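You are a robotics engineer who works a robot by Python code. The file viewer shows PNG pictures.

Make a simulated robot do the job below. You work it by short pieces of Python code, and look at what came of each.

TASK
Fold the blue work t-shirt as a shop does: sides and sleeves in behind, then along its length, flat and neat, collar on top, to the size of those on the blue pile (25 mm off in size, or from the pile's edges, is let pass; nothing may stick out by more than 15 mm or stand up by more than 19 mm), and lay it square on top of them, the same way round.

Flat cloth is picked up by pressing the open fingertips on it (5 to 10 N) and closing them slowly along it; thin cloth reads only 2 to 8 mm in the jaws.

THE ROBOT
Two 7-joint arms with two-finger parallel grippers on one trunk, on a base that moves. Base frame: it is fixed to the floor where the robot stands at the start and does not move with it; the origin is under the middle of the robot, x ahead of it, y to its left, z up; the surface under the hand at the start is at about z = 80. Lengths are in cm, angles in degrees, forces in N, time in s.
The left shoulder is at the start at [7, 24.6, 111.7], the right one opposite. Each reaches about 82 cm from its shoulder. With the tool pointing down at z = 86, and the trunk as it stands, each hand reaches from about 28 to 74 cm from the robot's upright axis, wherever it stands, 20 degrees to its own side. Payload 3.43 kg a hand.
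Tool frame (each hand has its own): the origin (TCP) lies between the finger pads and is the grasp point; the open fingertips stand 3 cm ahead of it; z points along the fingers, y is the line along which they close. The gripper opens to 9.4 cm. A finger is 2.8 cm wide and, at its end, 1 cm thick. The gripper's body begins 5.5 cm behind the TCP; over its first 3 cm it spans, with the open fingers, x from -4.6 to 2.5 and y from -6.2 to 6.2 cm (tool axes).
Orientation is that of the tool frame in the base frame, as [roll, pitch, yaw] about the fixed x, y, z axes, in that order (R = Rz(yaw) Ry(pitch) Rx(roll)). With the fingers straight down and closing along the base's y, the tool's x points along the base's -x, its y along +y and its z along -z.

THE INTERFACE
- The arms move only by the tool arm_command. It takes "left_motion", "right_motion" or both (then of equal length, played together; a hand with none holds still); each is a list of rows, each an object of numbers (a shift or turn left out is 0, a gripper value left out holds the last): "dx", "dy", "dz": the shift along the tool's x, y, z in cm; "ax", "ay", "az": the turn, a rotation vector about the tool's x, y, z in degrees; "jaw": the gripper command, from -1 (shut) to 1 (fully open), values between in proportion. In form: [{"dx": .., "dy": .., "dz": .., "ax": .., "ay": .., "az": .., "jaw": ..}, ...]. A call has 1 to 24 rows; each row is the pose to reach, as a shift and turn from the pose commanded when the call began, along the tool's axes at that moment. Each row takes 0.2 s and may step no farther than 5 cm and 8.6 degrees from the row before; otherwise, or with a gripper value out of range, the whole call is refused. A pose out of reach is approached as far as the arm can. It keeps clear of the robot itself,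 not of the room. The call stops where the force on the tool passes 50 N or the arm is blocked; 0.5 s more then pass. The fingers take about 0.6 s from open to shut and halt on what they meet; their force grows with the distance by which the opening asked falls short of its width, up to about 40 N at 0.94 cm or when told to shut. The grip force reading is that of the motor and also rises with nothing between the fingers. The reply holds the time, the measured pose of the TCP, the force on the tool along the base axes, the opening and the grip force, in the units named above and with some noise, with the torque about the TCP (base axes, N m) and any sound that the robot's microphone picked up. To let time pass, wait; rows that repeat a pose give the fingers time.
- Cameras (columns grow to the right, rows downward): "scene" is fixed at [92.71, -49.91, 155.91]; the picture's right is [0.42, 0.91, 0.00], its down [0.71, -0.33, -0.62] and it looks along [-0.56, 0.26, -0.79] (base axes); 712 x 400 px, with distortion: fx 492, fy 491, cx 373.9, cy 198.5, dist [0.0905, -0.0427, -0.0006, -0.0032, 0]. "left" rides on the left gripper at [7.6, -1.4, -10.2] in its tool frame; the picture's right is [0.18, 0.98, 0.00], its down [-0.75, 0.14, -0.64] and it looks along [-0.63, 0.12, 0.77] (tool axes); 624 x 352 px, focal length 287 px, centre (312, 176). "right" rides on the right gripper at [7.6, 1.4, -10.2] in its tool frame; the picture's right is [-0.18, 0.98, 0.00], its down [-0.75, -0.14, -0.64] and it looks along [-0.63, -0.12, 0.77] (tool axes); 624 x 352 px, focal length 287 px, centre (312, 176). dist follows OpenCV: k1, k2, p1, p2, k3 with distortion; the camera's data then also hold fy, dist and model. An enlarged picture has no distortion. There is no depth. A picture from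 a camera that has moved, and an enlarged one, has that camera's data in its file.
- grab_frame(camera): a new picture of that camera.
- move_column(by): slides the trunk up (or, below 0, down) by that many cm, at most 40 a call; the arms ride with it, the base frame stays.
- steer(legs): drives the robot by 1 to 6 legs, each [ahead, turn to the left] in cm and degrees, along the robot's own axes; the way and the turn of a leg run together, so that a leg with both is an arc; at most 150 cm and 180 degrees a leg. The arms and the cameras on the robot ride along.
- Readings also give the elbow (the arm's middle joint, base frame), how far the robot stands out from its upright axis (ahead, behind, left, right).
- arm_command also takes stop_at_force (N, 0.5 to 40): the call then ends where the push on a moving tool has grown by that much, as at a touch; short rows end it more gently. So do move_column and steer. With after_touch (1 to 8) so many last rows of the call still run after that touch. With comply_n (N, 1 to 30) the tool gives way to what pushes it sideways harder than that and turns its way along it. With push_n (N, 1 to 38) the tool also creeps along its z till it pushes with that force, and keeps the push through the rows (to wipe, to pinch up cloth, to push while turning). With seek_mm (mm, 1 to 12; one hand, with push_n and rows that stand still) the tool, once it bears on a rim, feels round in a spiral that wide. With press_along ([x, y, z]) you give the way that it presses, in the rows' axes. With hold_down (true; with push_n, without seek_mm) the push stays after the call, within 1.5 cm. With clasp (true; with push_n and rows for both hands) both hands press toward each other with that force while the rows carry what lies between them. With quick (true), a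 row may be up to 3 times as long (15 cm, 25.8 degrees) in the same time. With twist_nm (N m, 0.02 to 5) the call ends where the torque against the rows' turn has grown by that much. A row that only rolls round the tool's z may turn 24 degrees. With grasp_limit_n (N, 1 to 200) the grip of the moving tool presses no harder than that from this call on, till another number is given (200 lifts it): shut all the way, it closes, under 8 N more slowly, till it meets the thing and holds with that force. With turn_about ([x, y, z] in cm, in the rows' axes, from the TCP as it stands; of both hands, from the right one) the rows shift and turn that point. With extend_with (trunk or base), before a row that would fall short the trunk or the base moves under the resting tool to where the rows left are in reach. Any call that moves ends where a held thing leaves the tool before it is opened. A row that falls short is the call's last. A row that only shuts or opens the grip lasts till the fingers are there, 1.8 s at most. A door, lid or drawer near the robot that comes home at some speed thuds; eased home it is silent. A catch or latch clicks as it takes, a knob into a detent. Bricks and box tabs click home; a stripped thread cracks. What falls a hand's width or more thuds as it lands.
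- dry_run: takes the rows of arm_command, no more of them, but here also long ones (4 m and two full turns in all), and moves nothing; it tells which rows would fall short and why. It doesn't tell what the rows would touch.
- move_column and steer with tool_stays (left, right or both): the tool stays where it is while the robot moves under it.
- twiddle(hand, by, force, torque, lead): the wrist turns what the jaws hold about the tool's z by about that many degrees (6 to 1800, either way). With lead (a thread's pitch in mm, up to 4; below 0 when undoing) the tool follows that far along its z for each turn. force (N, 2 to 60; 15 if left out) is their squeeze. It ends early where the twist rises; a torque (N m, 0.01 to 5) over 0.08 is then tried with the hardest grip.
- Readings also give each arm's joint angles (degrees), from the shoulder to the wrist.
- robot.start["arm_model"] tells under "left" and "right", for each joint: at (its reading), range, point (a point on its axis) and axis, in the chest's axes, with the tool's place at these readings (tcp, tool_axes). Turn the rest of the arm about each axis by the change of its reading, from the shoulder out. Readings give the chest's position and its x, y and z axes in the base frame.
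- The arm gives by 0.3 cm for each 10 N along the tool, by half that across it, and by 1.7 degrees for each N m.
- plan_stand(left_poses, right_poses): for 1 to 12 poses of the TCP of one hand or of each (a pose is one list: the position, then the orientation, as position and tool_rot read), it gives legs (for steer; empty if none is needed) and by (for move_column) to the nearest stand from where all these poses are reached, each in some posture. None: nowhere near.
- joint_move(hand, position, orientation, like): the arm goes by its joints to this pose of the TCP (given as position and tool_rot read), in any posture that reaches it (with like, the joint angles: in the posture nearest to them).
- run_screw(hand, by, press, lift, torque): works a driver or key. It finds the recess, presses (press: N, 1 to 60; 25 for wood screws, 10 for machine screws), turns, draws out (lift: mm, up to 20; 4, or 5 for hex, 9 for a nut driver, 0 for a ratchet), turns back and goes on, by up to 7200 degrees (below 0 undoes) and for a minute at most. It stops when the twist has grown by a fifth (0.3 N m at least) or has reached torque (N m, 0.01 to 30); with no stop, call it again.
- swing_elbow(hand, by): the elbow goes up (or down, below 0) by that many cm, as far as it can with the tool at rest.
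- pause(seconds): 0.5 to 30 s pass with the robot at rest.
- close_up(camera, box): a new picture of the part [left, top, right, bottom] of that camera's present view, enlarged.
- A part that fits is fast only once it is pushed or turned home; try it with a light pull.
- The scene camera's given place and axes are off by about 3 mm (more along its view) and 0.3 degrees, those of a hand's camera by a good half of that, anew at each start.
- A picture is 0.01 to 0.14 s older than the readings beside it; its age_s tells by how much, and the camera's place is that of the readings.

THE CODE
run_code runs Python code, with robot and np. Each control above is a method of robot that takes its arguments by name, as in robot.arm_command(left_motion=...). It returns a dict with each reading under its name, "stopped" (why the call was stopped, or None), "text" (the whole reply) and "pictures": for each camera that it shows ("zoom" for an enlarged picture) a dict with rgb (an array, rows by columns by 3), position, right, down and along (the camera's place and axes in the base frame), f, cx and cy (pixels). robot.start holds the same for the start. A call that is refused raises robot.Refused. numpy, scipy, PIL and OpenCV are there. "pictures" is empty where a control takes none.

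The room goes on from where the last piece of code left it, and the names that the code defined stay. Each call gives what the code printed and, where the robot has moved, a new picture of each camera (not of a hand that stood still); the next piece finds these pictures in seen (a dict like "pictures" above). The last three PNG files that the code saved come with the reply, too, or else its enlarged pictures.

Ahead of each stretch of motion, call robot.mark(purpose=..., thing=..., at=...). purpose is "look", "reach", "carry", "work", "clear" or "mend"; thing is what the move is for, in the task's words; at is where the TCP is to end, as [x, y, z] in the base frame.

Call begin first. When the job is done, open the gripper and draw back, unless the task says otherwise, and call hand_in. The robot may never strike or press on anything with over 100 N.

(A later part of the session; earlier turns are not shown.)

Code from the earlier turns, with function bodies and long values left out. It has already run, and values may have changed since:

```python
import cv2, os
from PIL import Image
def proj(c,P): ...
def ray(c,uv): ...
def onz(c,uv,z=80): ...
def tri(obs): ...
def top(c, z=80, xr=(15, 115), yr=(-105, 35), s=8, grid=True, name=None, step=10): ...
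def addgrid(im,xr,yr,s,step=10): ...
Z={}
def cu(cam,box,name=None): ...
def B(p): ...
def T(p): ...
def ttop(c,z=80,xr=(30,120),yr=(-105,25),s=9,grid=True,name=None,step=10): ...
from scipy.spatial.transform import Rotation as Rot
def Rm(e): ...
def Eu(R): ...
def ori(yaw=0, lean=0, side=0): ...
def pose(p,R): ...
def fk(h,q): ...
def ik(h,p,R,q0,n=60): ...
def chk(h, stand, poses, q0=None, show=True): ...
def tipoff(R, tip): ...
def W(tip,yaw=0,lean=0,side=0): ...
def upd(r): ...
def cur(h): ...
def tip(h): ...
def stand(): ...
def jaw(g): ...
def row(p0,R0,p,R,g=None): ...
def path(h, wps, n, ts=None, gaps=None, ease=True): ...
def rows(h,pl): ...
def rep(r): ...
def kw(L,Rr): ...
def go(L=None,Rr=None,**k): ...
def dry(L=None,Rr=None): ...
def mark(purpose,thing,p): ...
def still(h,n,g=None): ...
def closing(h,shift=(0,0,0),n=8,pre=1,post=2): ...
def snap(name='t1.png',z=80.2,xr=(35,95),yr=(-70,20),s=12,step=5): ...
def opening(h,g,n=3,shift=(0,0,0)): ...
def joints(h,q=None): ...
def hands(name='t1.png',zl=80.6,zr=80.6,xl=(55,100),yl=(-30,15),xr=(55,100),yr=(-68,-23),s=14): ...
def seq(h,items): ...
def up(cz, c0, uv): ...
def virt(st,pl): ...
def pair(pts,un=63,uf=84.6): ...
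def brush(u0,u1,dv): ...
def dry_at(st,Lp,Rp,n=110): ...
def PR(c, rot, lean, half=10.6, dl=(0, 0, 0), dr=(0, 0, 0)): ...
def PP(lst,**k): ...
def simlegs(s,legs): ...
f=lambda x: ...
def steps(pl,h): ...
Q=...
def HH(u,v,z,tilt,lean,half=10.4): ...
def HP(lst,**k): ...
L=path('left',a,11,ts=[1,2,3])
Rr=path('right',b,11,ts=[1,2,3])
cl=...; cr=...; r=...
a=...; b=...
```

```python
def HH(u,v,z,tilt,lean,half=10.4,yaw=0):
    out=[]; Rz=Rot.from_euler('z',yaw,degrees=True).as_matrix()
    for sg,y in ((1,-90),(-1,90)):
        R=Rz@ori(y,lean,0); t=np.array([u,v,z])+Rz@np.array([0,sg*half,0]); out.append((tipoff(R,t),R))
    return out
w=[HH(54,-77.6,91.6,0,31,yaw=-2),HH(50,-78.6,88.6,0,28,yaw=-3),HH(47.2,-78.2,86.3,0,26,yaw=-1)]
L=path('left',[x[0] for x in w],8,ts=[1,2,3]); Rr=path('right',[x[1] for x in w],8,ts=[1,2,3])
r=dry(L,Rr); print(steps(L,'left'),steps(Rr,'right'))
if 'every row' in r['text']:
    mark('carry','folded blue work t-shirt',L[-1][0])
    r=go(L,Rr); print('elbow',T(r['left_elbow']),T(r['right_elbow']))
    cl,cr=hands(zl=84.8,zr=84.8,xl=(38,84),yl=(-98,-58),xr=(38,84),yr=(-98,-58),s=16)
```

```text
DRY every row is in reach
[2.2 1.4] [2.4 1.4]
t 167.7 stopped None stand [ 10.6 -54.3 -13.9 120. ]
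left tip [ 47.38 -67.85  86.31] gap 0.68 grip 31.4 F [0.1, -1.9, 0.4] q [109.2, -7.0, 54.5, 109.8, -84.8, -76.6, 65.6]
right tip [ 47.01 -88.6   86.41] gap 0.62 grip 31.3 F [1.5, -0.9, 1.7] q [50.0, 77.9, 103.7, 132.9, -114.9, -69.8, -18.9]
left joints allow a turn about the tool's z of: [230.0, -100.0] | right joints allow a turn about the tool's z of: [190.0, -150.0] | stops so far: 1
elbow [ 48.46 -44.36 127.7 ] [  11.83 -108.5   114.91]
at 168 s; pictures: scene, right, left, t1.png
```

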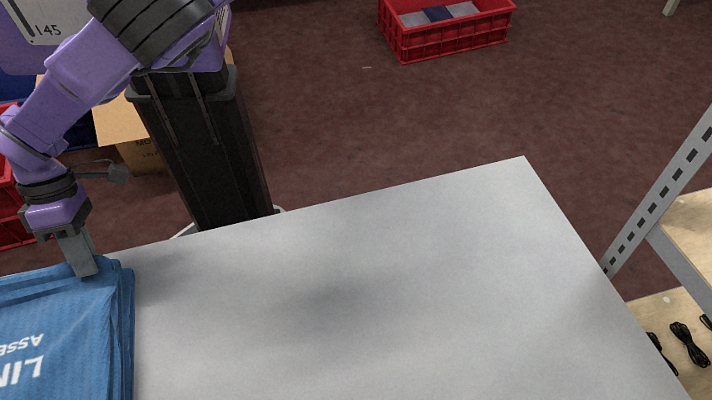

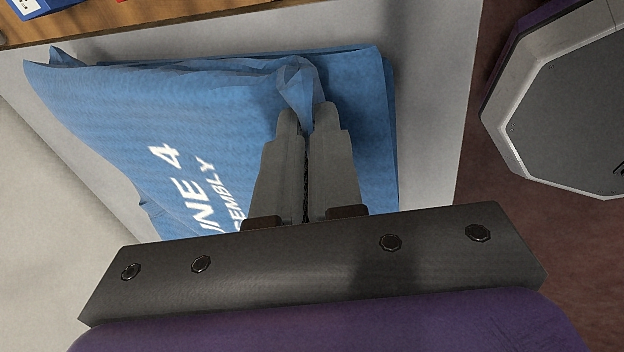

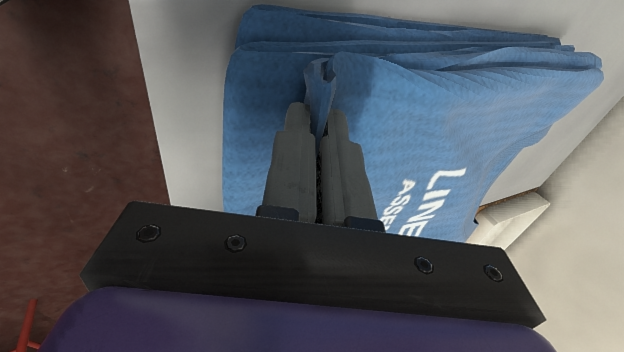

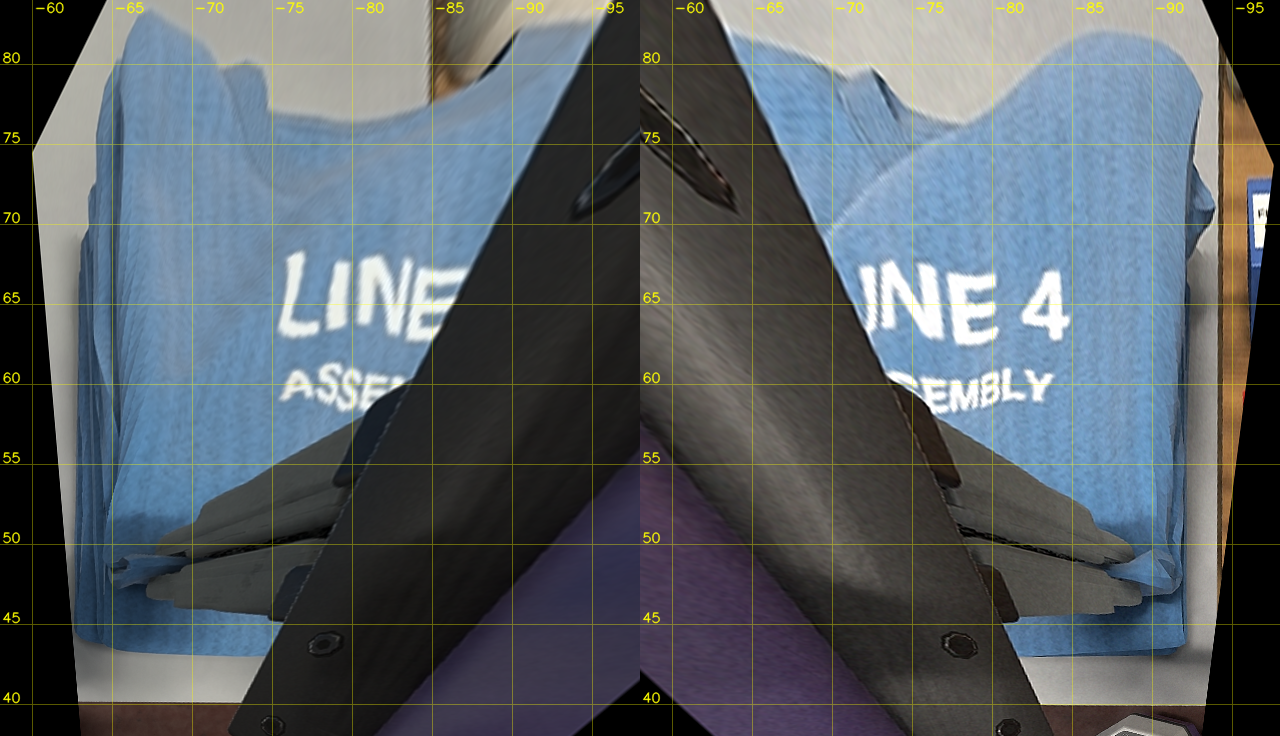

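```python
zr=cu('right',[10,20,250,245],'z1'); zl=cu('left',[380,20,624,245],'z2'); zr2=cu('right',[10,25,190,125],'z3')
print(T(cl['position']),T(cr['position']))
def unt(c,u,v,z): return tuple(proj(c,B([u,v,z])))
def tt(pl,pr,z=84.8):
    p,e=tri([(cl,unt(cl,*pl,z)),(cr,unt(cr,*pr,z))]); return np.round(T(p),1),np.round(e,0).tolist()
print('N top left',tt((67.8,-81.4),(67.5,-73.0)))
print('E top left',tt((67.3,-85.2),(67,-77.6)))
print('E bottom left',tt((62.5,-83.5),(62.6,-77.6)))
print('left neck point',tt((80.1,-73.6),(79.7,-72.5)))
print('back collar mid',tt((76.4,-79.5),(76.3,-77)))
```

```text
[ 40.5  -60.05  97.58] [ 39.77 -96.14  97.62]
N top left (array([ 62.4, -77.2,  87.2]), [[-1.0, -0.0], [-1.0, 0.0]])
E top left (array([ 62.5, -80.7,  87. ]), [[-1.0, -0.0], [-1.0, 0.0]])
E bottom left (array([ 59.4, -80.2,  86.6]), [[-0.0, -0.0], [-0.0, 0.0]])
left neck point (array([ 78.7, -73.1,  85.2]), [[-1.0, -0.0], [-0.0, 0.0]])
back collar mid (array([ 74. , -78.2,  85.6]), [[-0.0, -0.0], [-0.0, 0.0]])
at 173 s; pictures: z1.png, z2.png, z3.png
```

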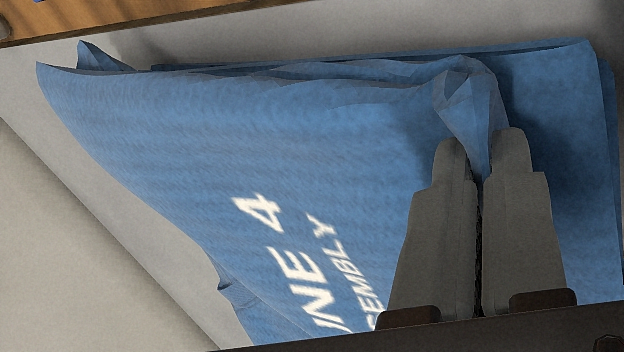

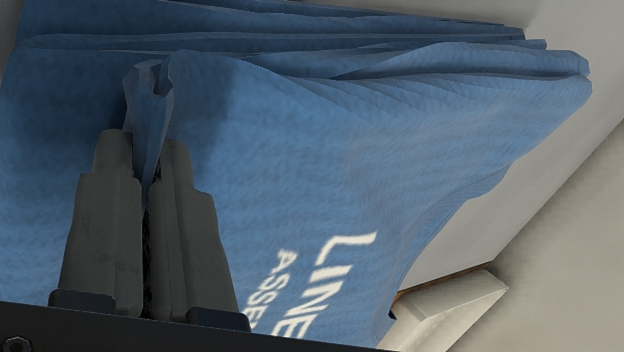

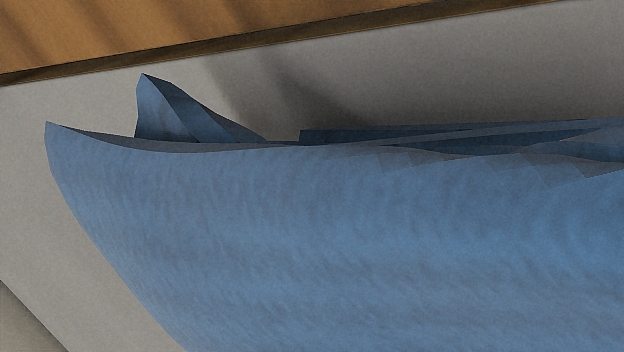

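```python
import json,glob
fs=sorted(glob.glob('pics/*.json'),key=lambda f:int(os.path.basename(f).split('_')[0]))
print(json.load(open(fs[-1])))
def load(f):
    d=json.load(open(f)); c={k:(np.array(v) if isinstance(v,list) else v) for k,v in d.items()}
    c['rgb']=np.array(Image.open(f[:-5]+'.png').convert('RGB')); return c
for f in fs[-110:]:
    d=json.load(open(f))
    if 'position' in d and 'scene' not in f: print(os.path.basename(f)[:-5],np.round(T(d['position']),0),end='; ')
    else: print(os.path.basename(f)[:-5],end='; ')
```

```text
{'position': [26.18, -100.69, 97.62], 'right': [-0.8436, 0.3248, -0.4277], 'down': [-0.0312, 0.7654, 0.6428], 'along': [0.5361, 0.5556, -0.6355], 'f': 994.9, 'cx': 1046.9, 'cy': 526.1, 'age_s': 0.032}
154_left [ 70. -13. 103.]; 169_left [ 70. -13. 103.]; 169_scene; 169_right [ 76. -61. 102.]; 181_right [ 76. -61. 102.]; 181_left [ 70. -13. 103.]; 181_scene; 188_scene; 188_left [ 70. -13. 103.]; 188_right [ 76. -61. 102.]; 192_scene; 192_right [ 69. -69. 102.]; 192_left [ 73. -21. 103.]; 195_right [ 77. -54.  94.]; 195_left [ 55. -56.  94.]; 195_scene; 197_zoom [ 55. -55.  94.]; 198_zoom [ 77. -52.  94.]; 199_right [ 77. -52.  94.]; 199_left [ 55. -55.  94.]; 199_scene; 202_scene; 202_right [ 77. -28. 117.]; 202_left [ 55. -30. 117.]; 204_left [ 55. -31. 117.]; 204_right [ 77. -28. 117.]; 204_scene; 207_scene; 208_left [54. -1. 98.]; 209_right [77.  1. 98.]; 210_left [54. -1. 98.]; 210_scene; 210_right [77.  1. 98.]; 213_left [ 55.   0. 104.]; 214_right [ 76.   3. 105.]; 215_left [ 55.   0. 104.]; 215_right [ 76.   3. 105.]; 215_scene; 216_zoom [ 76.   3. 105.]; 217_zoom [ 99. -37. 156.]; 218_scene; 229_right [ 76.   3. 105.]; 229_left [ 55.   0. 104.]; 229_scene; 237_right [ 76.   3. 105.]; 237_scene; 237_left [ 55.   0. 104.];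 240_scene; 241_left [ 62. -39. 113.]; 241_right [ 82. -45. 113.]; 241_scene; 243_right [ 82. -45. 113.]; 243_left [ 62. -39. 113.]; 243_scene; 252_scene; 252_left [ 62. -39. 113.]; 252_right [ 82. -45. 113.]; 257_left [ 92. -23.  97.]; 258_right [ 56. -23.  97.]; 259_right [ 56. -23.  97.]; 259_left [ 92. -23.  97.]; 259_scene; 262_zoom [ 92. -21.  94.]; 263_zoom [ 56. -21.  94.]; 264_right [ 56. -21.  94.]; 264_scene; 264_left [ 92. -21.  94.]; 267_right [ 62. -59. 131.]; 267_scene; 267_left [ 66. -23. 131.]; 268_zoom [ 99. -37. 156.]; 269_zoom [ 66. -23. 131.]; 270_zoom [ 62. -59. 131.]; 274_scene; 274_right [ 62. -59. 131.]; 274_left [ 66. -23. 131.]; 278_right [ 73. -96. 125.]; 278_left [ 73. -60. 125.]; 278_scene; 279_left [ 73. -60. 125.]; 280_right [ 73. -96. 125.]; 281_zoom [ 73. -60. 125.]; 282_zoom [ 73. -96. 125.]; 284_scene; 284_right [ 73. -96. 125.]; 284_left [ 73. -60. 125.]; 287_left [ 69. -58. 117.]; 288_right [ 69. -94. 116.]; 289_left [ 69. -58. 117.]; 289_scene; 289_right [ 69. -94. 116.]; 290_zoom [ 69. -94. 116.]; 291_zoom [ 69. -58. 117.]; 292_zoom [ 69. -58. 117.]; 295_left [ 49. -58. 104.]; 296_right [ 49. -94. 104.]; 297_scene; 297_right [ 49. -94. 104.]; 297_left [ 49. -58. 104.]; 298_zoom [ 49. -94. 104.]; 299_zoom [ 49. -58. 104.]; 300_zoom [ 99. -37. 156.]; 303_left [ 40. -60.  98.]; 304_right [ 40. -96.  98.]; 305_right [ 40. -96.  98.]; 305_left [ 41. -60.  98.]; 305_scene; 306_zoom [ 40. -96.  98.]; 307_zoom [ 41. -60.  98.]; 308_zoom [ 40. -96.  98.];
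at 173 s; pictures: none, as the robot has not moved
```

```python
import matplotlib
matplotlib.use('Agg')
import matplotlib.pyplot as plt
from scipy.ndimage import gaussian_filter, uniform_filter
def bluemask(c):
    im=c['rgb'].astype(np.float32); m=(im[...,2]>1.35*im[...,0])&(im[...,1]>1.15*im[...,0])
    white=cv2.morphologyEx(m.astype(np.uint8),cv2.MORPH_CLOSE,np.ones((9,9),np.uint8))>0
    return white.astype(np.float32)
def sweep(cams,xr,yr,zs,s=6,win=1.3,hp=0.7,lp=0.15):
    xs=np.arange(xr[1],xr[0],-1/s); ys=np.arange(yr[1],yr[0],-1/s); X,Y=np.meshgrid(xs,ys,indexing='ij')
    G=[np.log(c['rgb'].astype(np.float32)[...,1:].mean(-1)+5) for c in cams]; M=[cv2.erode(bluemask(c),np.ones((3,3),np.uint8)) for c in cams]
    vol=[]
    for z in zs:
        P=B(np.stack([X,Y,np.full_like(X,z)],-1)); F=[];K=[]
        for c,g,m in zip(cams,G,M):
            uv=proj(c,P).astype(np.float32); a=cv2.remap(g,uv[...,0],uv[...,1],cv2.INTER_LINEAR); k=(cv2.remap(m,uv[...,0],uv[...,1],cv2.INTER_LINEAR)>0.99).astype(np.float32)
            gb=lambda x,sg:cv2.GaussianBlur(x,(0,0),sg*s)
            f=(gb(a*k,lp)/(gb(k,lp)+1e-4)-gb(a*k,hp)/(gb(k,hp)+1e-4))*k
            f=f/np.sqrt(gb(f*f,win)/(gb(k,win)+1e-3)+1e-6); F.append(f);K.append(k)
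        num=0;den=0
        for i in range(len(cams)):
            for j in range(i):
                num=num+F[i]*F[j]; den=den+K[i]*K[j]
        vol.append(gb(num,win)/(gb(den,win)+0.25))
    vol=np.array(vol); return np.array(zs)[vol.argmax(0)],vol.max(0),(yr[1],yr[0],xr[0],xr[1])
def showh(H,Q,ext,name,vmin,vmax,thr=0.15):
    fig,ax=plt.subplots(1,2,figsize=(13,6.5)); im=ax[0].imshow(np.where(Q>thr,H,np.nan),extent=ext,cmap='turbo',vmin=vmin,vmax=vmax); plt.colorbar(im,ax=ax[0]); ax[0].grid(alpha=.3)
    im=ax[1].imshow(Q,extent=ext,vmin=0,vmax=1); plt.colorbar(im,ax=ax[1]); plt.tight_layout(); plt.savefig(name,dpi=90); plt.close()
cams=[load(f'pics/{n}.json') for n in ('240_scene','215_left','257_left','258_right','241_left','217_zoom')]
print(cams[0].keys())
H,Q,ext=sweep(cams,(57,90),(-27,12),np.arange(80.5,85.5,0.1)); showh(H,Q,ext,'t1.png',80.5,85)
```

```text
Traceback (most recent call last):
  File "code81", line 2, in <module>
    import matplotlib
ModuleNotFoundError: No module named 'matplotlib'
at 173 s; pictures: none, as the robot has not moved
```

```python
def bluemask(c):
    im=c['rgb'].astype(np.float32); m=(im[...,2]>1.35*im[...,0])&(im[...,1]>1.15*im[...,0])
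    return (cv2.morphologyEx(m.astype(np.uint8),cv2.MORPH_CLOSE,np.ones((13,13),np.uint8))>0).astype(np.float32)
def sweep(cams,xr,yr,zs,s=6,win=1.3,hp=0.7,lp=0.15):
    xs=np.arange(xr[1],xr[0],-1/s); ys=np.arange(yr[1],yr[0],-1/s); X,Y=np.meshgrid(xs,ys,indexing='ij')
    G=[np.log(c['rgb'].astype(np.float32)[...,1:].mean(-1)+5) for c in cams]; M=[cv2.erode(bluemask(c),np.ones((3,3),np.uint8)) for c in cams]
    vol=[]; gb=lambda x,sg:cv2.GaussianBlur(x,(0,0),sg*s)
    for z in zs:
        P=B(np.stack([X,Y,np.full_like(X,z)],-1)); F=[];K=[]
        for c,g,m in zip(cams,G,M):
            uv=proj(c,P).astype(np.float32); a=cv2.remap(g,uv[...,0],uv[...,1],cv2.INTER_LINEAR); k=(cv2.remap(m,uv[...,0],uv[...,1],cv2.INTER_LINEAR)>0.99).astype(np.float32)
            f=(gb(a*k,lp)/(gb(k,lp)+1e-4)-gb(a*k,hp)/(gb(k,hp)+1e-4))*k
            f=f/np.sqrt(gb(f*f,win)/(gb(k,win)+1e-3)+1e-6); F.append(f);K.append(k)
        num=0;den=0
        for i in range(len(cams)):
            for j in range(i):
                num=num+F[i]*F[j]; den=den+K[i]*K[j]
        vol.append(gb(num,win)/(gb(den,win)+0.25))
    vol=np.array(vol); return np.array(zs)[vol.argmax(0)],vol.max(0),(xr,yr,s)
def showh(H,Q,ext,name,vmin,vmax,thr=0.15,k=4):
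    xr,yr,s=ext
    im=cv2.applyColorMap((np.clip((H-vmin)/(vmax-vmin),0,1)*255).astype(np.uint8),cv2.COLORMAP_TURBO)[...,::-1].copy(); im[Q<thr]=30
    im=cv2.resize(im,None,fx=k,fy=k,interpolation=cv2.INTER_NEAREST); im=addgrid(im,xr,yr,s*k,5)
    for i in range(s,H.shape[0],int(2.5*s)):
        for j in range(s,H.shape[1],int(2.5*s)):
            if Q[i,j]>=thr: cv2.putText(im,'%.1f'%(H[i,j]-80),(j*k-12,i*k+4),0,0.42,(0,0,0),1,cv2.LINE_AA)
    Image.fromarray(im).save(name)
cams=[load(f'pics/{n}.json') for n in ('240_scene','215_left','257_left','258_right','241_left','217_zoom')]
H,Q,ext=sweep(cams,(57,90),(-27,12),np.arange(80.5,85.5,0.1)); showh(H,Q,ext,'t1.png',80.5,85)
```

```text
at 173 s; pictures: t1.png
```

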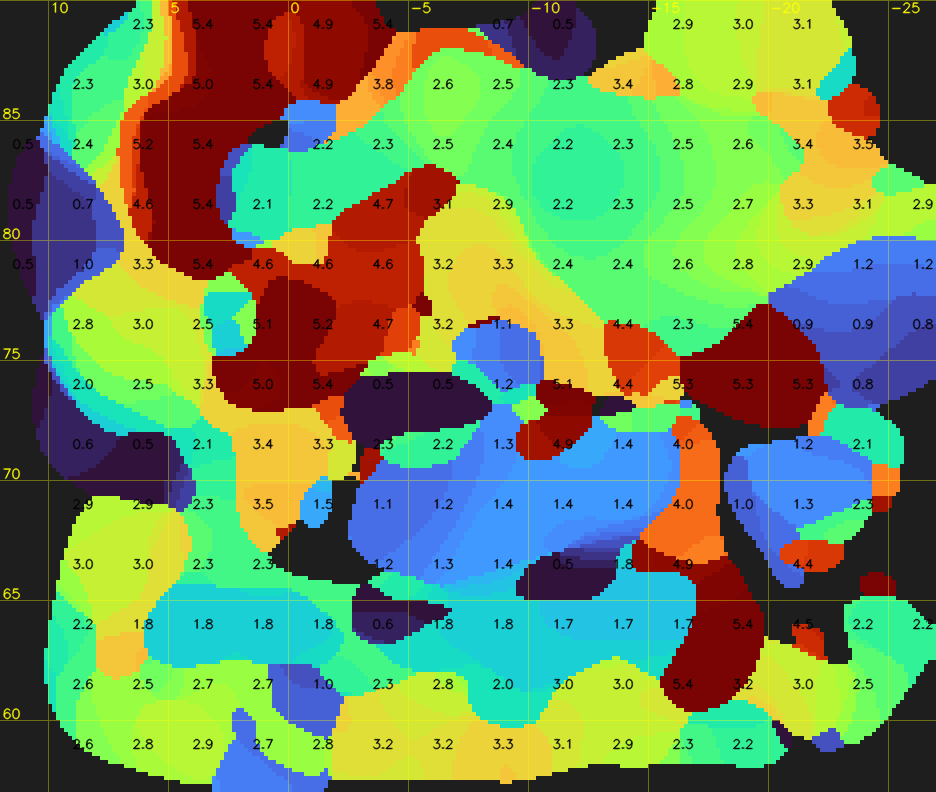

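```python
def sweep(cams,xr,yr,zs,s=6,win=1.3,hp=0.9,lp=0.15,along='v',full=False):
    xs=np.arange(xr[1],xr[0],-1/s); ys=np.arange(yr[1],yr[0],-1/s); X,Y=np.meshgrid(xs,ys,indexing='ij')
    G=[np.log(c['rgb'].astype(np.float32)[...,1:].mean(-1)+5) for c in cams]; M=[cv2.erode(bluemask(c),np.ones((3,3),np.uint8)) for c in cams]
    vol=[]; gb=lambda x,sg:cv2.GaussianBlur(x,(0,0),sg*s)
    gd=lambda x:cv2.GaussianBlur(x,(0,0),sigmaX=(hp if along=='v' else lp)*s,sigmaY=(lp if along=='v' else hp)*s)
    for z in zs:
        P=B(np.stack([X,Y,np.full_like(X,z)],-1)); F=[];K=[]
        for c,g,m in zip(cams,G,M):
            uv=proj(c,P).astype(np.float32); a=cv2.remap(g,uv[...,0],uv[...,1],cv2.INTER_LINEAR); k=(cv2.remap(m,uv[...,0],uv[...,1],cv2.INTER_LINEAR)>0.99).astype(np.float32)
            f=(gb(a*k,lp)/(gb(k,lp)+1e-4)-gd(a*k)/(gd(k)+1e-4))*k
            f=(f-gb(f,1.0))*k
            f=f/np.sqrt(gb(f*f,0.6)/(gb(k,0.6)+1e-3)+1e-6); F.append(f);K.append(k)
        num=0;den=0
        for i in range(len(cams)):
            for j in range(i):
                num=num+F[i]*F[j]; den=den+K[i]*K[j]
        vol.append(gb(num,win)/(gb(den,win)+0.25))
    vol=np.array(vol); vol=(vol+np.roll(vol,1,0)*.5+np.roll(vol,-1,0)*.5)/2
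    return np.array(zs)[vol.argmax(0)],vol.max(0),(xr,yr,s)
H,Q,ext=sweep(cams,(57,90),(-27,12),np.arange(81.0,85.0,0.1),win=1.8); showh(H,Q,ext,'t1.png',81,85,thr=0.04); print(np.percentile(Q,[10,50,90]))
```

```text
[0.08 0.16 0.34]
at 173 s; pictures: t1.png
```

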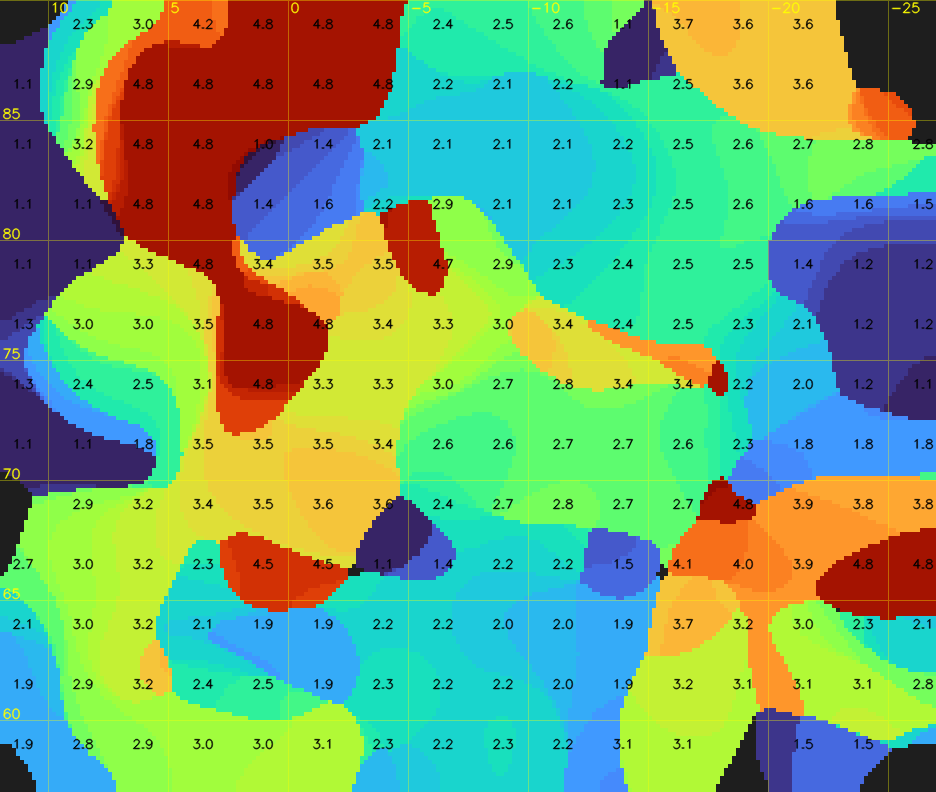

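```python
w=[HH(50.5,-79,93,0,29,yaw=-2),HH(55.5,-81.5,100.5,0,34,yaw=-4),HH(60,-83.5,106,0,39,yaw=-5)]
L=path('left',[x[0] for x in w],9,ts=[1,2,3]); Rr=path('right',[x[1] for x in w],9,ts=[1,2,3])
r=dry(L,Rr); print(steps(L,'left'),steps(Rr,'right'))
if 'every row' in r['text']:
    mark('mend','folded blue work t-shirt, right edge',L[-1][0])
    r=go(L,Rr); print('elbow',T(r['left_elbow']),T(r['right_elbow']))
    cl,cr=hands(zl=84,zr=84,xl=(50,90),yl=(-102,-62),xr=(50,90),yr=(-102,-62),s=16)
    zr=cu('right',[200,0,480,170],'z1'); zl=cu('left',[150,0,430,215],'z2')
```

```text
DRY every row is in reach
[3.9 2.1] [3.8 2.1]
t 178.3 stopped None stand [ 10.6 -54.3 -13.9 120. ]
left tip [ 60.9  -73.05 105.96] gap 0.65 grip 31.1 F [-1.5, -0.8, -1.8] q [122.1, 1.0, 66.2, 95.1, -73.2, -86.1, 39.2]
right tip [ 59.09 -93.73 105.98] gap 0.6 grip 31.6 F [0.7, -1.1, 0.2] q [67.8, 70.8, 119.7, 120.5, -92.1, -83.6, -25.8]
left joints allow a turn about the tool's z of: [210.0, -140.0] | right joints allow a turn about the tool's z of: [190.0, -140.0] | stops so far: 1
elbow [ 47.17 -40.2  134.4 ] [  16.35 -108.38  116.8 ]
at 179 s; pictures: scene, right, left, t1.png, z1.png, z2.png
```

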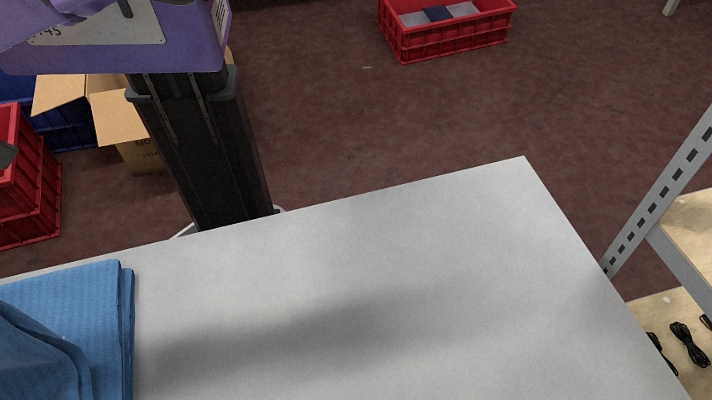

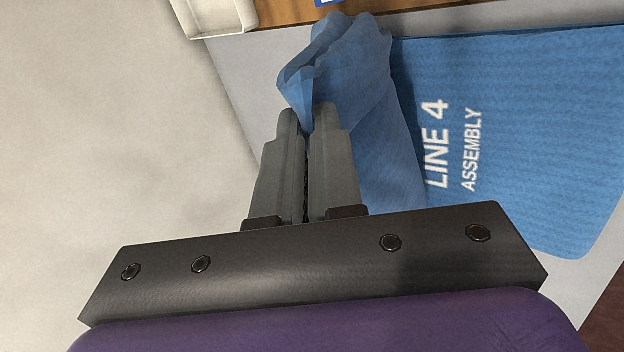

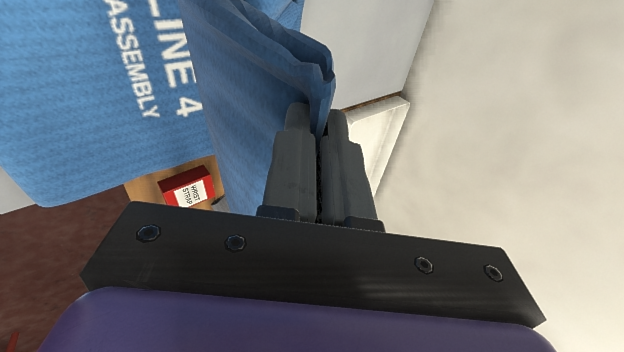

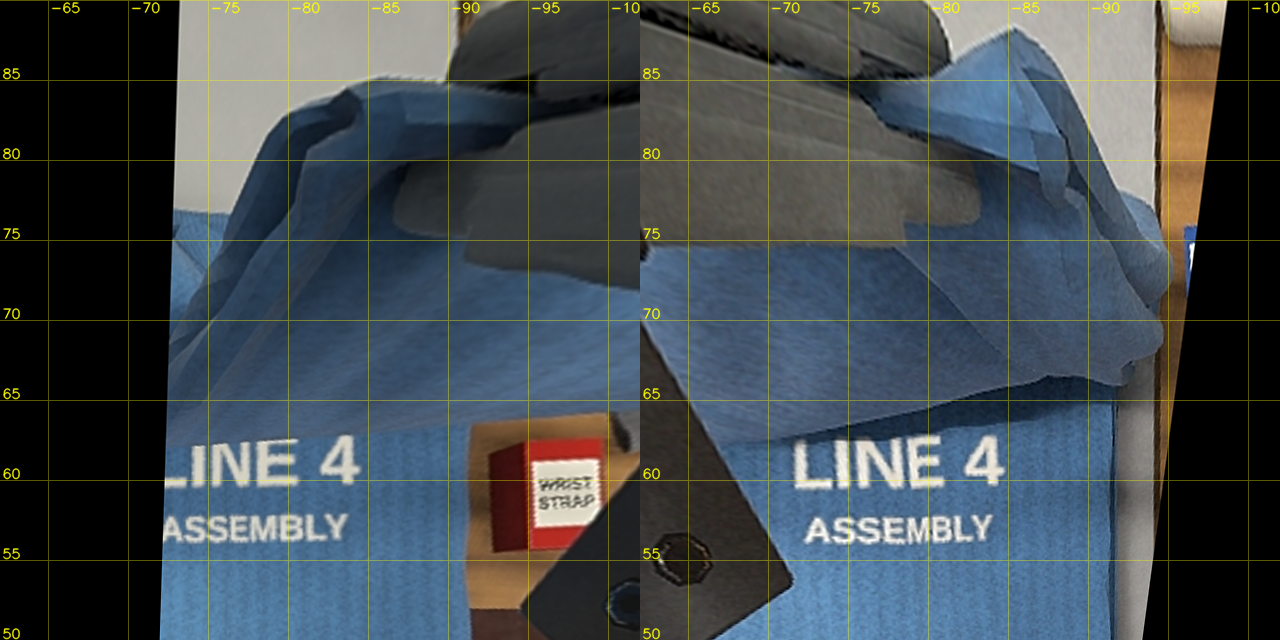

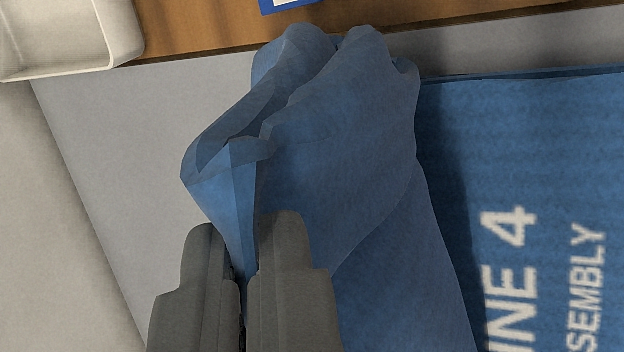

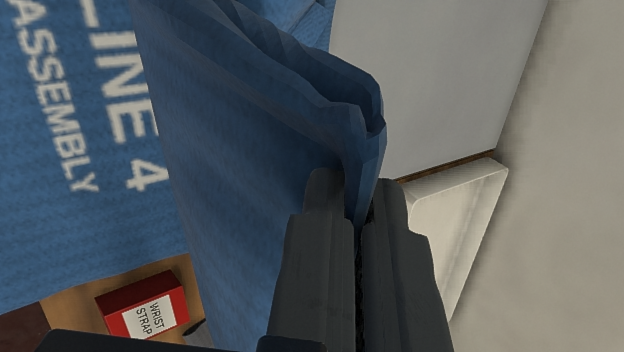

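```python
w=[HH(55,-84,99,0,35,yaw=-4),HH(50.5,-83,91.5,0,30,yaw=-2),HH(47.8,-80,87.5,0,27,yaw=1),HH(46.6,-77,86.3,0,26,yaw=2)]
L=path('left',[x[0] for x in w],14,ts=[1,2,3,3.9]); Rr=path('right',[x[1] for x in w],14,ts=[1,2,3,3.9])
r=dry(L,Rr); print(steps(L,'left'),steps(Rr,'right'))
if 'every row' in r['text']:
    mark('carry','folded blue work t-shirt',L[-1][0])
    r=go(L,Rr); print('elbow',T(r['left_elbow']),T(r['right_elbow']))
    cl,cr=hands(zl=85.5,zr=85.5,xl=(38,84),yl=(-98,-58),xr=(38,84),yr=(-98,-58),s=16)
    zr=cu('right',[10,20,250,245],'z1'); zl=cu('left',[380,20,624,245],'z2')
```

```text
DRY every row is in reach
[3.1 1.8] [3.  1.8]
t 182.2 stopped None stand [ 10.5 -54.3 -13.9 119.9]
left tip [ 46.41 -66.65  86.25] gap 0.68 grip 31.5 F [0.2, -3.1, 1.0] q [110.8, -8.1, 53.9, 112.1, -83.4, -77.3, 71.0]
right tip [ 47.05 -87.44  86.29] gap 0.62 grip 31.1 F [0.2, -1.3, 1.2] q [50.6, 77.0, 102.6, 133.4, -115.7, -69.3, -20.6]
left joints allow a turn about the tool's z of: [240.0, -100.0] | right joints allow a turn about the tool's z of: [190.0, -150.0] | stops so far: 1
elbow [ 48.   -44.73 128.4 ] [  12.22 -108.45  114.5 ]
at 184 s; pictures: scene, right, left, t1.png, z1.png, z2.png
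```

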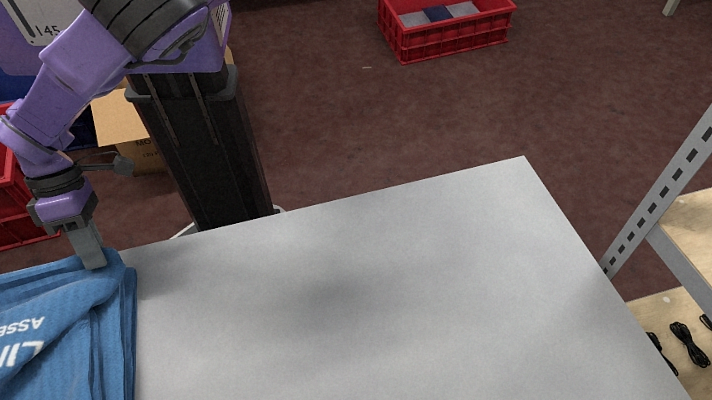

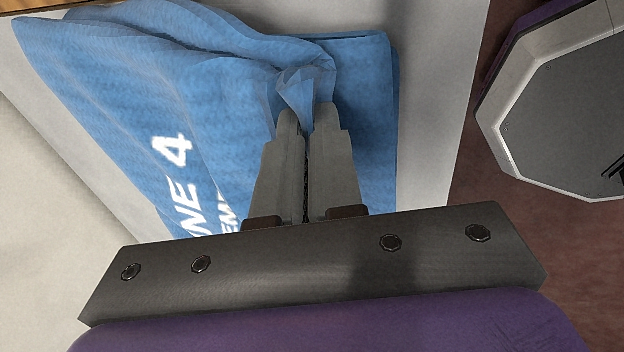

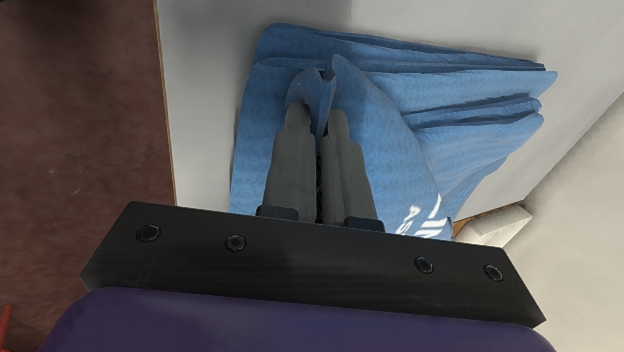

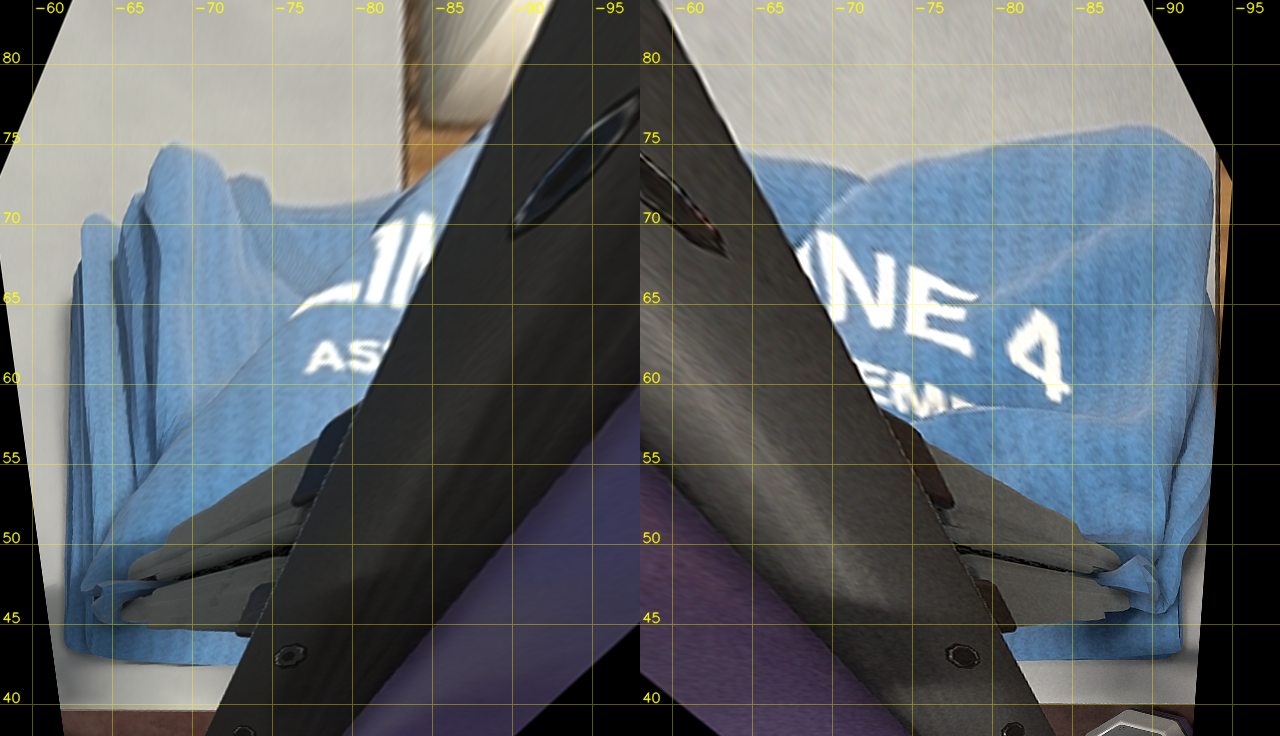

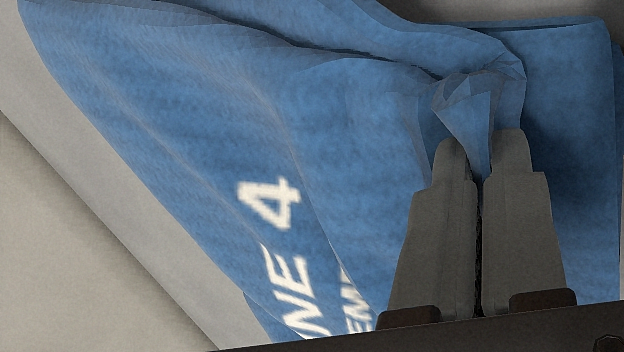

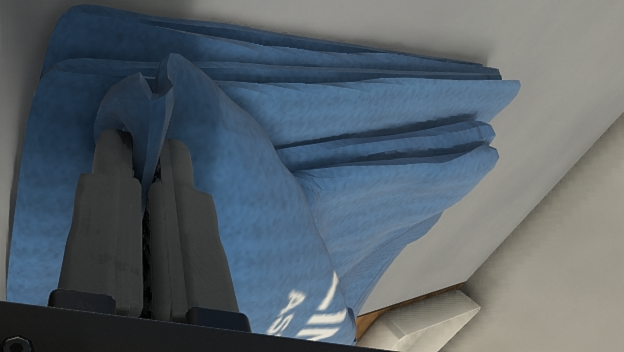

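```python
w=[HH(51.5,-78,94,0,30,yaw=0),HH(60,-77.5,104.5,0,36,yaw=0),HH(69,-76.8,110,0,41,yaw=1),HH(76,-76.5,110.3,0,44,yaw=1)]
L=path('left',[x[0] for x in w],14,ts=[1,2.3,3.4,4.3]); Rr=path('right',[x[1] for x in w],14,ts=[1,2.3,3.4,4.3])
r=dry(L,Rr); print(steps(L,'left'),steps(Rr,'right'))
if 'every row' in r['text']:
    mark('mend','folded blue work t-shirt, collar end',L[-1][0])
    r=go(L,Rr); print('elbow',T(r['left_elbow']),T(r['right_elbow']))
    cl,cr=hands(zl=84,zr=84,xl=(55,95),yl=(-98,-58),xr=(55,95),yr=(-98,-58),s=16)
    zr=cu('right',[250,0,560,210],'z1'); zl=cu('left',[80,0,390,215],'z2')
```

```text
DRY every row is in reach
[3.8 1.7] [3.8 1.7]
t 187.2 stopped None stand [ 10.6 -54.3 -13.9 119.9]
left tip [ 75.92 -66.01 110.1 ] gap 0.65 grip 31.1 F [-1.2, -1.6, -1.0] q [119.6, 10.5, 62.0, 81.8, -79.2, -81.3, 22.6]
right tip [ 76.21 -86.71 110.21] gap 0.6 grip 31.1 F [0.8, -0.9, 1.1] q [78.4, 36.1, 116.6, 83.9, -99.2, -82.8, -37.2]
left joints allow a turn about the tool's z of: [190.0, -150.0] | right joints allow a turn about the tool's z of: [210.0, -130.0] | stops so far: 1
elbow [ 48.96 -35.61 133.  ] [  31.88 -100.27  116.2 ]
at 188 s; pictures: scene, right, left, t1.png, z1.png, z2.png
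```

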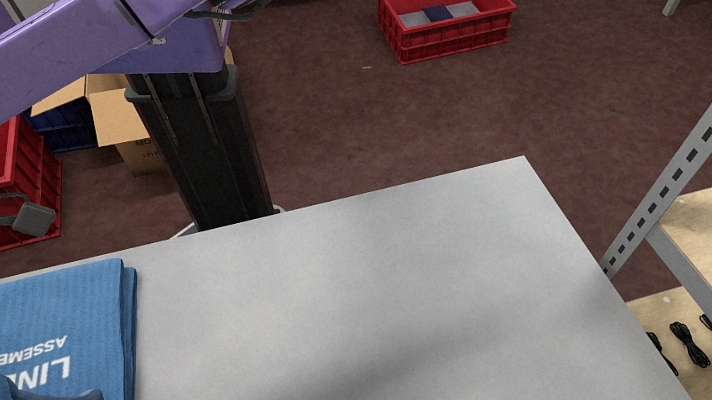

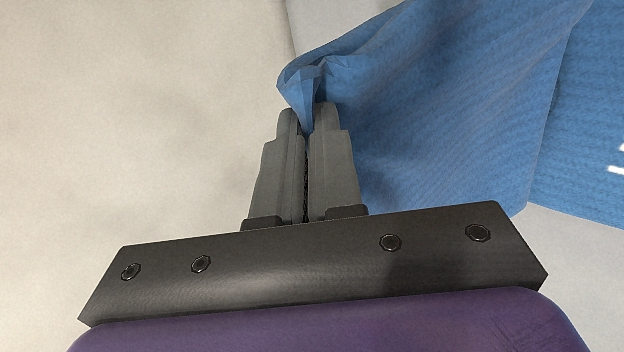

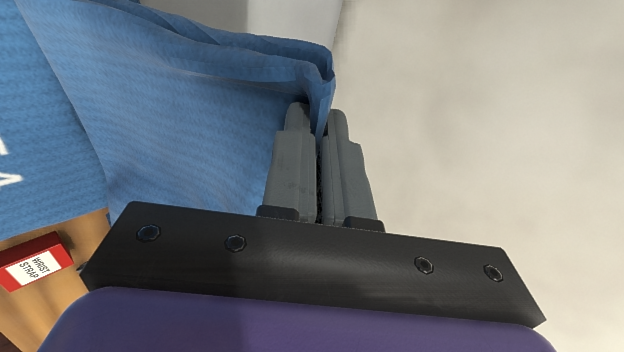

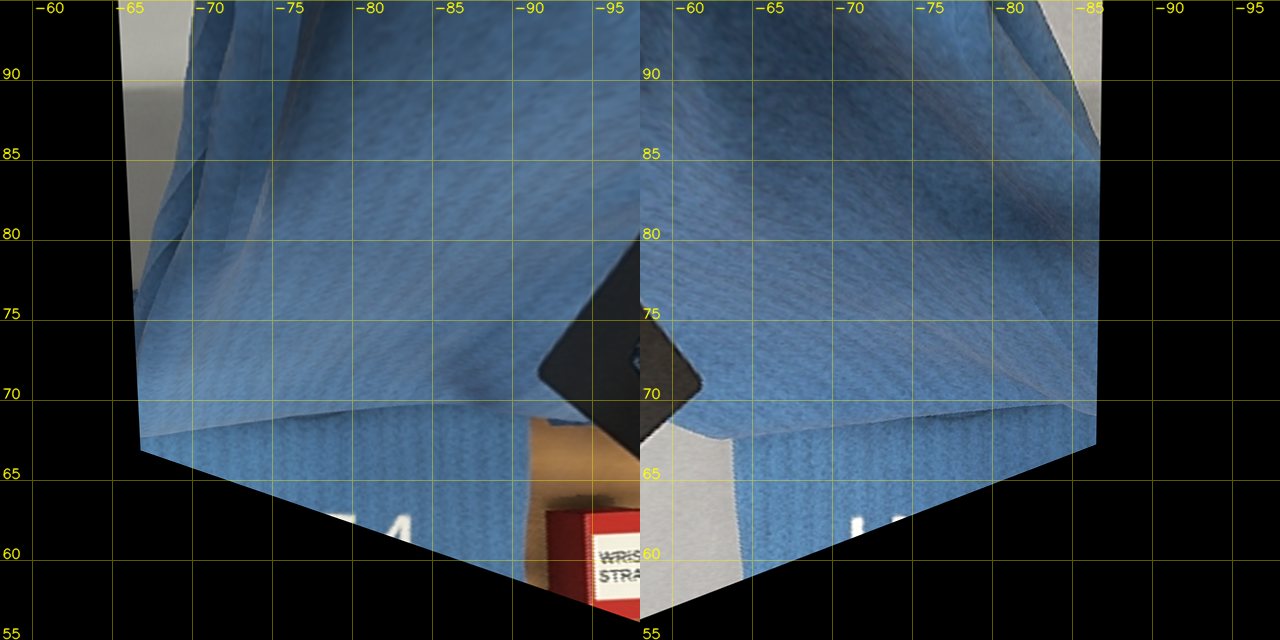

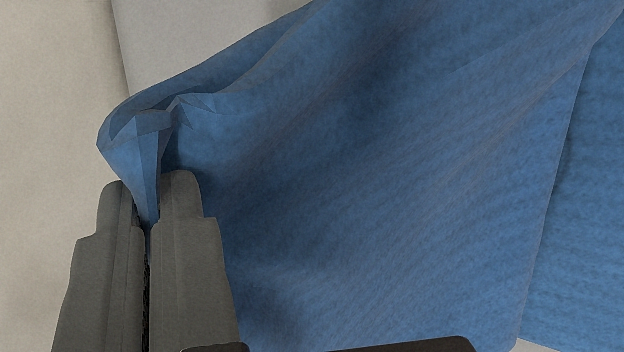

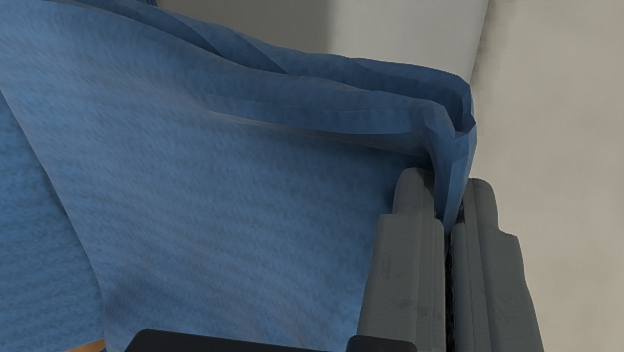

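```python
def pileshift(c,name='t2.png'):
    a=ttop(Z['z_pile_s'],z=83.3,xr=(38,66),yr=(-84,-58),s=20,step=2); b=ttop(c,z=83.3,xr=(38,66),yr=(-84,-58),s=20,step=2)
    Image.fromarray(np.hstack([a,b])).save(name)
c=robot.close_up(camera='scene',box=[0,240,240,400])['pictures']['zoom']; pileshift(c)
w=[HH(78,-77,114,0,45,yaw=0),HH(83,-77.6,116.3,0,47,yaw=0)]
L=path('left',[x[0] for x in w],7,ts=[1,2]); Rr=path('right',[x[1] for x in w],7,ts=[1,2])
r=dry(L,Rr); print(steps(L,'left'),steps(Rr,'right'))
if 'every row' in r['text']:
    mark('mend','folded blue work t-shirt, collar end',L[-1][0])
    r=go(L,Rr); print('elbow',T(r['left_elbow']),T(r['right_elbow']))
    cl,cr=hands(zl=85.5,zr=85.5,xl=(60,100),yl=(-98,-58),xr=(60,100),yr=(-98,-58),s=16)
```

```text
DRY every row is in reach
[1.7 0.7] [1.7 0.7]
t 190.1 stopped None stand [ 10.6 -54.2 -13.9 120.1]
left tip [ 82.96 -67.15 116.34] gap 0.65 grip 31.0 F [-1.2, -1.4, -0.9] q [116.7, 4.8, 65.4, 60.2, -78.5, -79.0, 6.0]
right tip [ 82.97 -88.   116.26] gap 0.6 grip 30.3 F [0.6, -1.1, 1.1] q [85.8, 23.0, 120.1, 59.9, -100.6, -79.4, -49.2]
left joints allow a turn about the tool's z of: [170.0, -170.0] | right joints allow a turn about the tool's z of: [220.0, -120.0] | stops so far: 1
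elbow [ 48.98 -38.64 132.1 ] [ 36.22 -95.12 119.5 ]
at 191 s; pictures: scene, right, left, t2.png, t1.png
```

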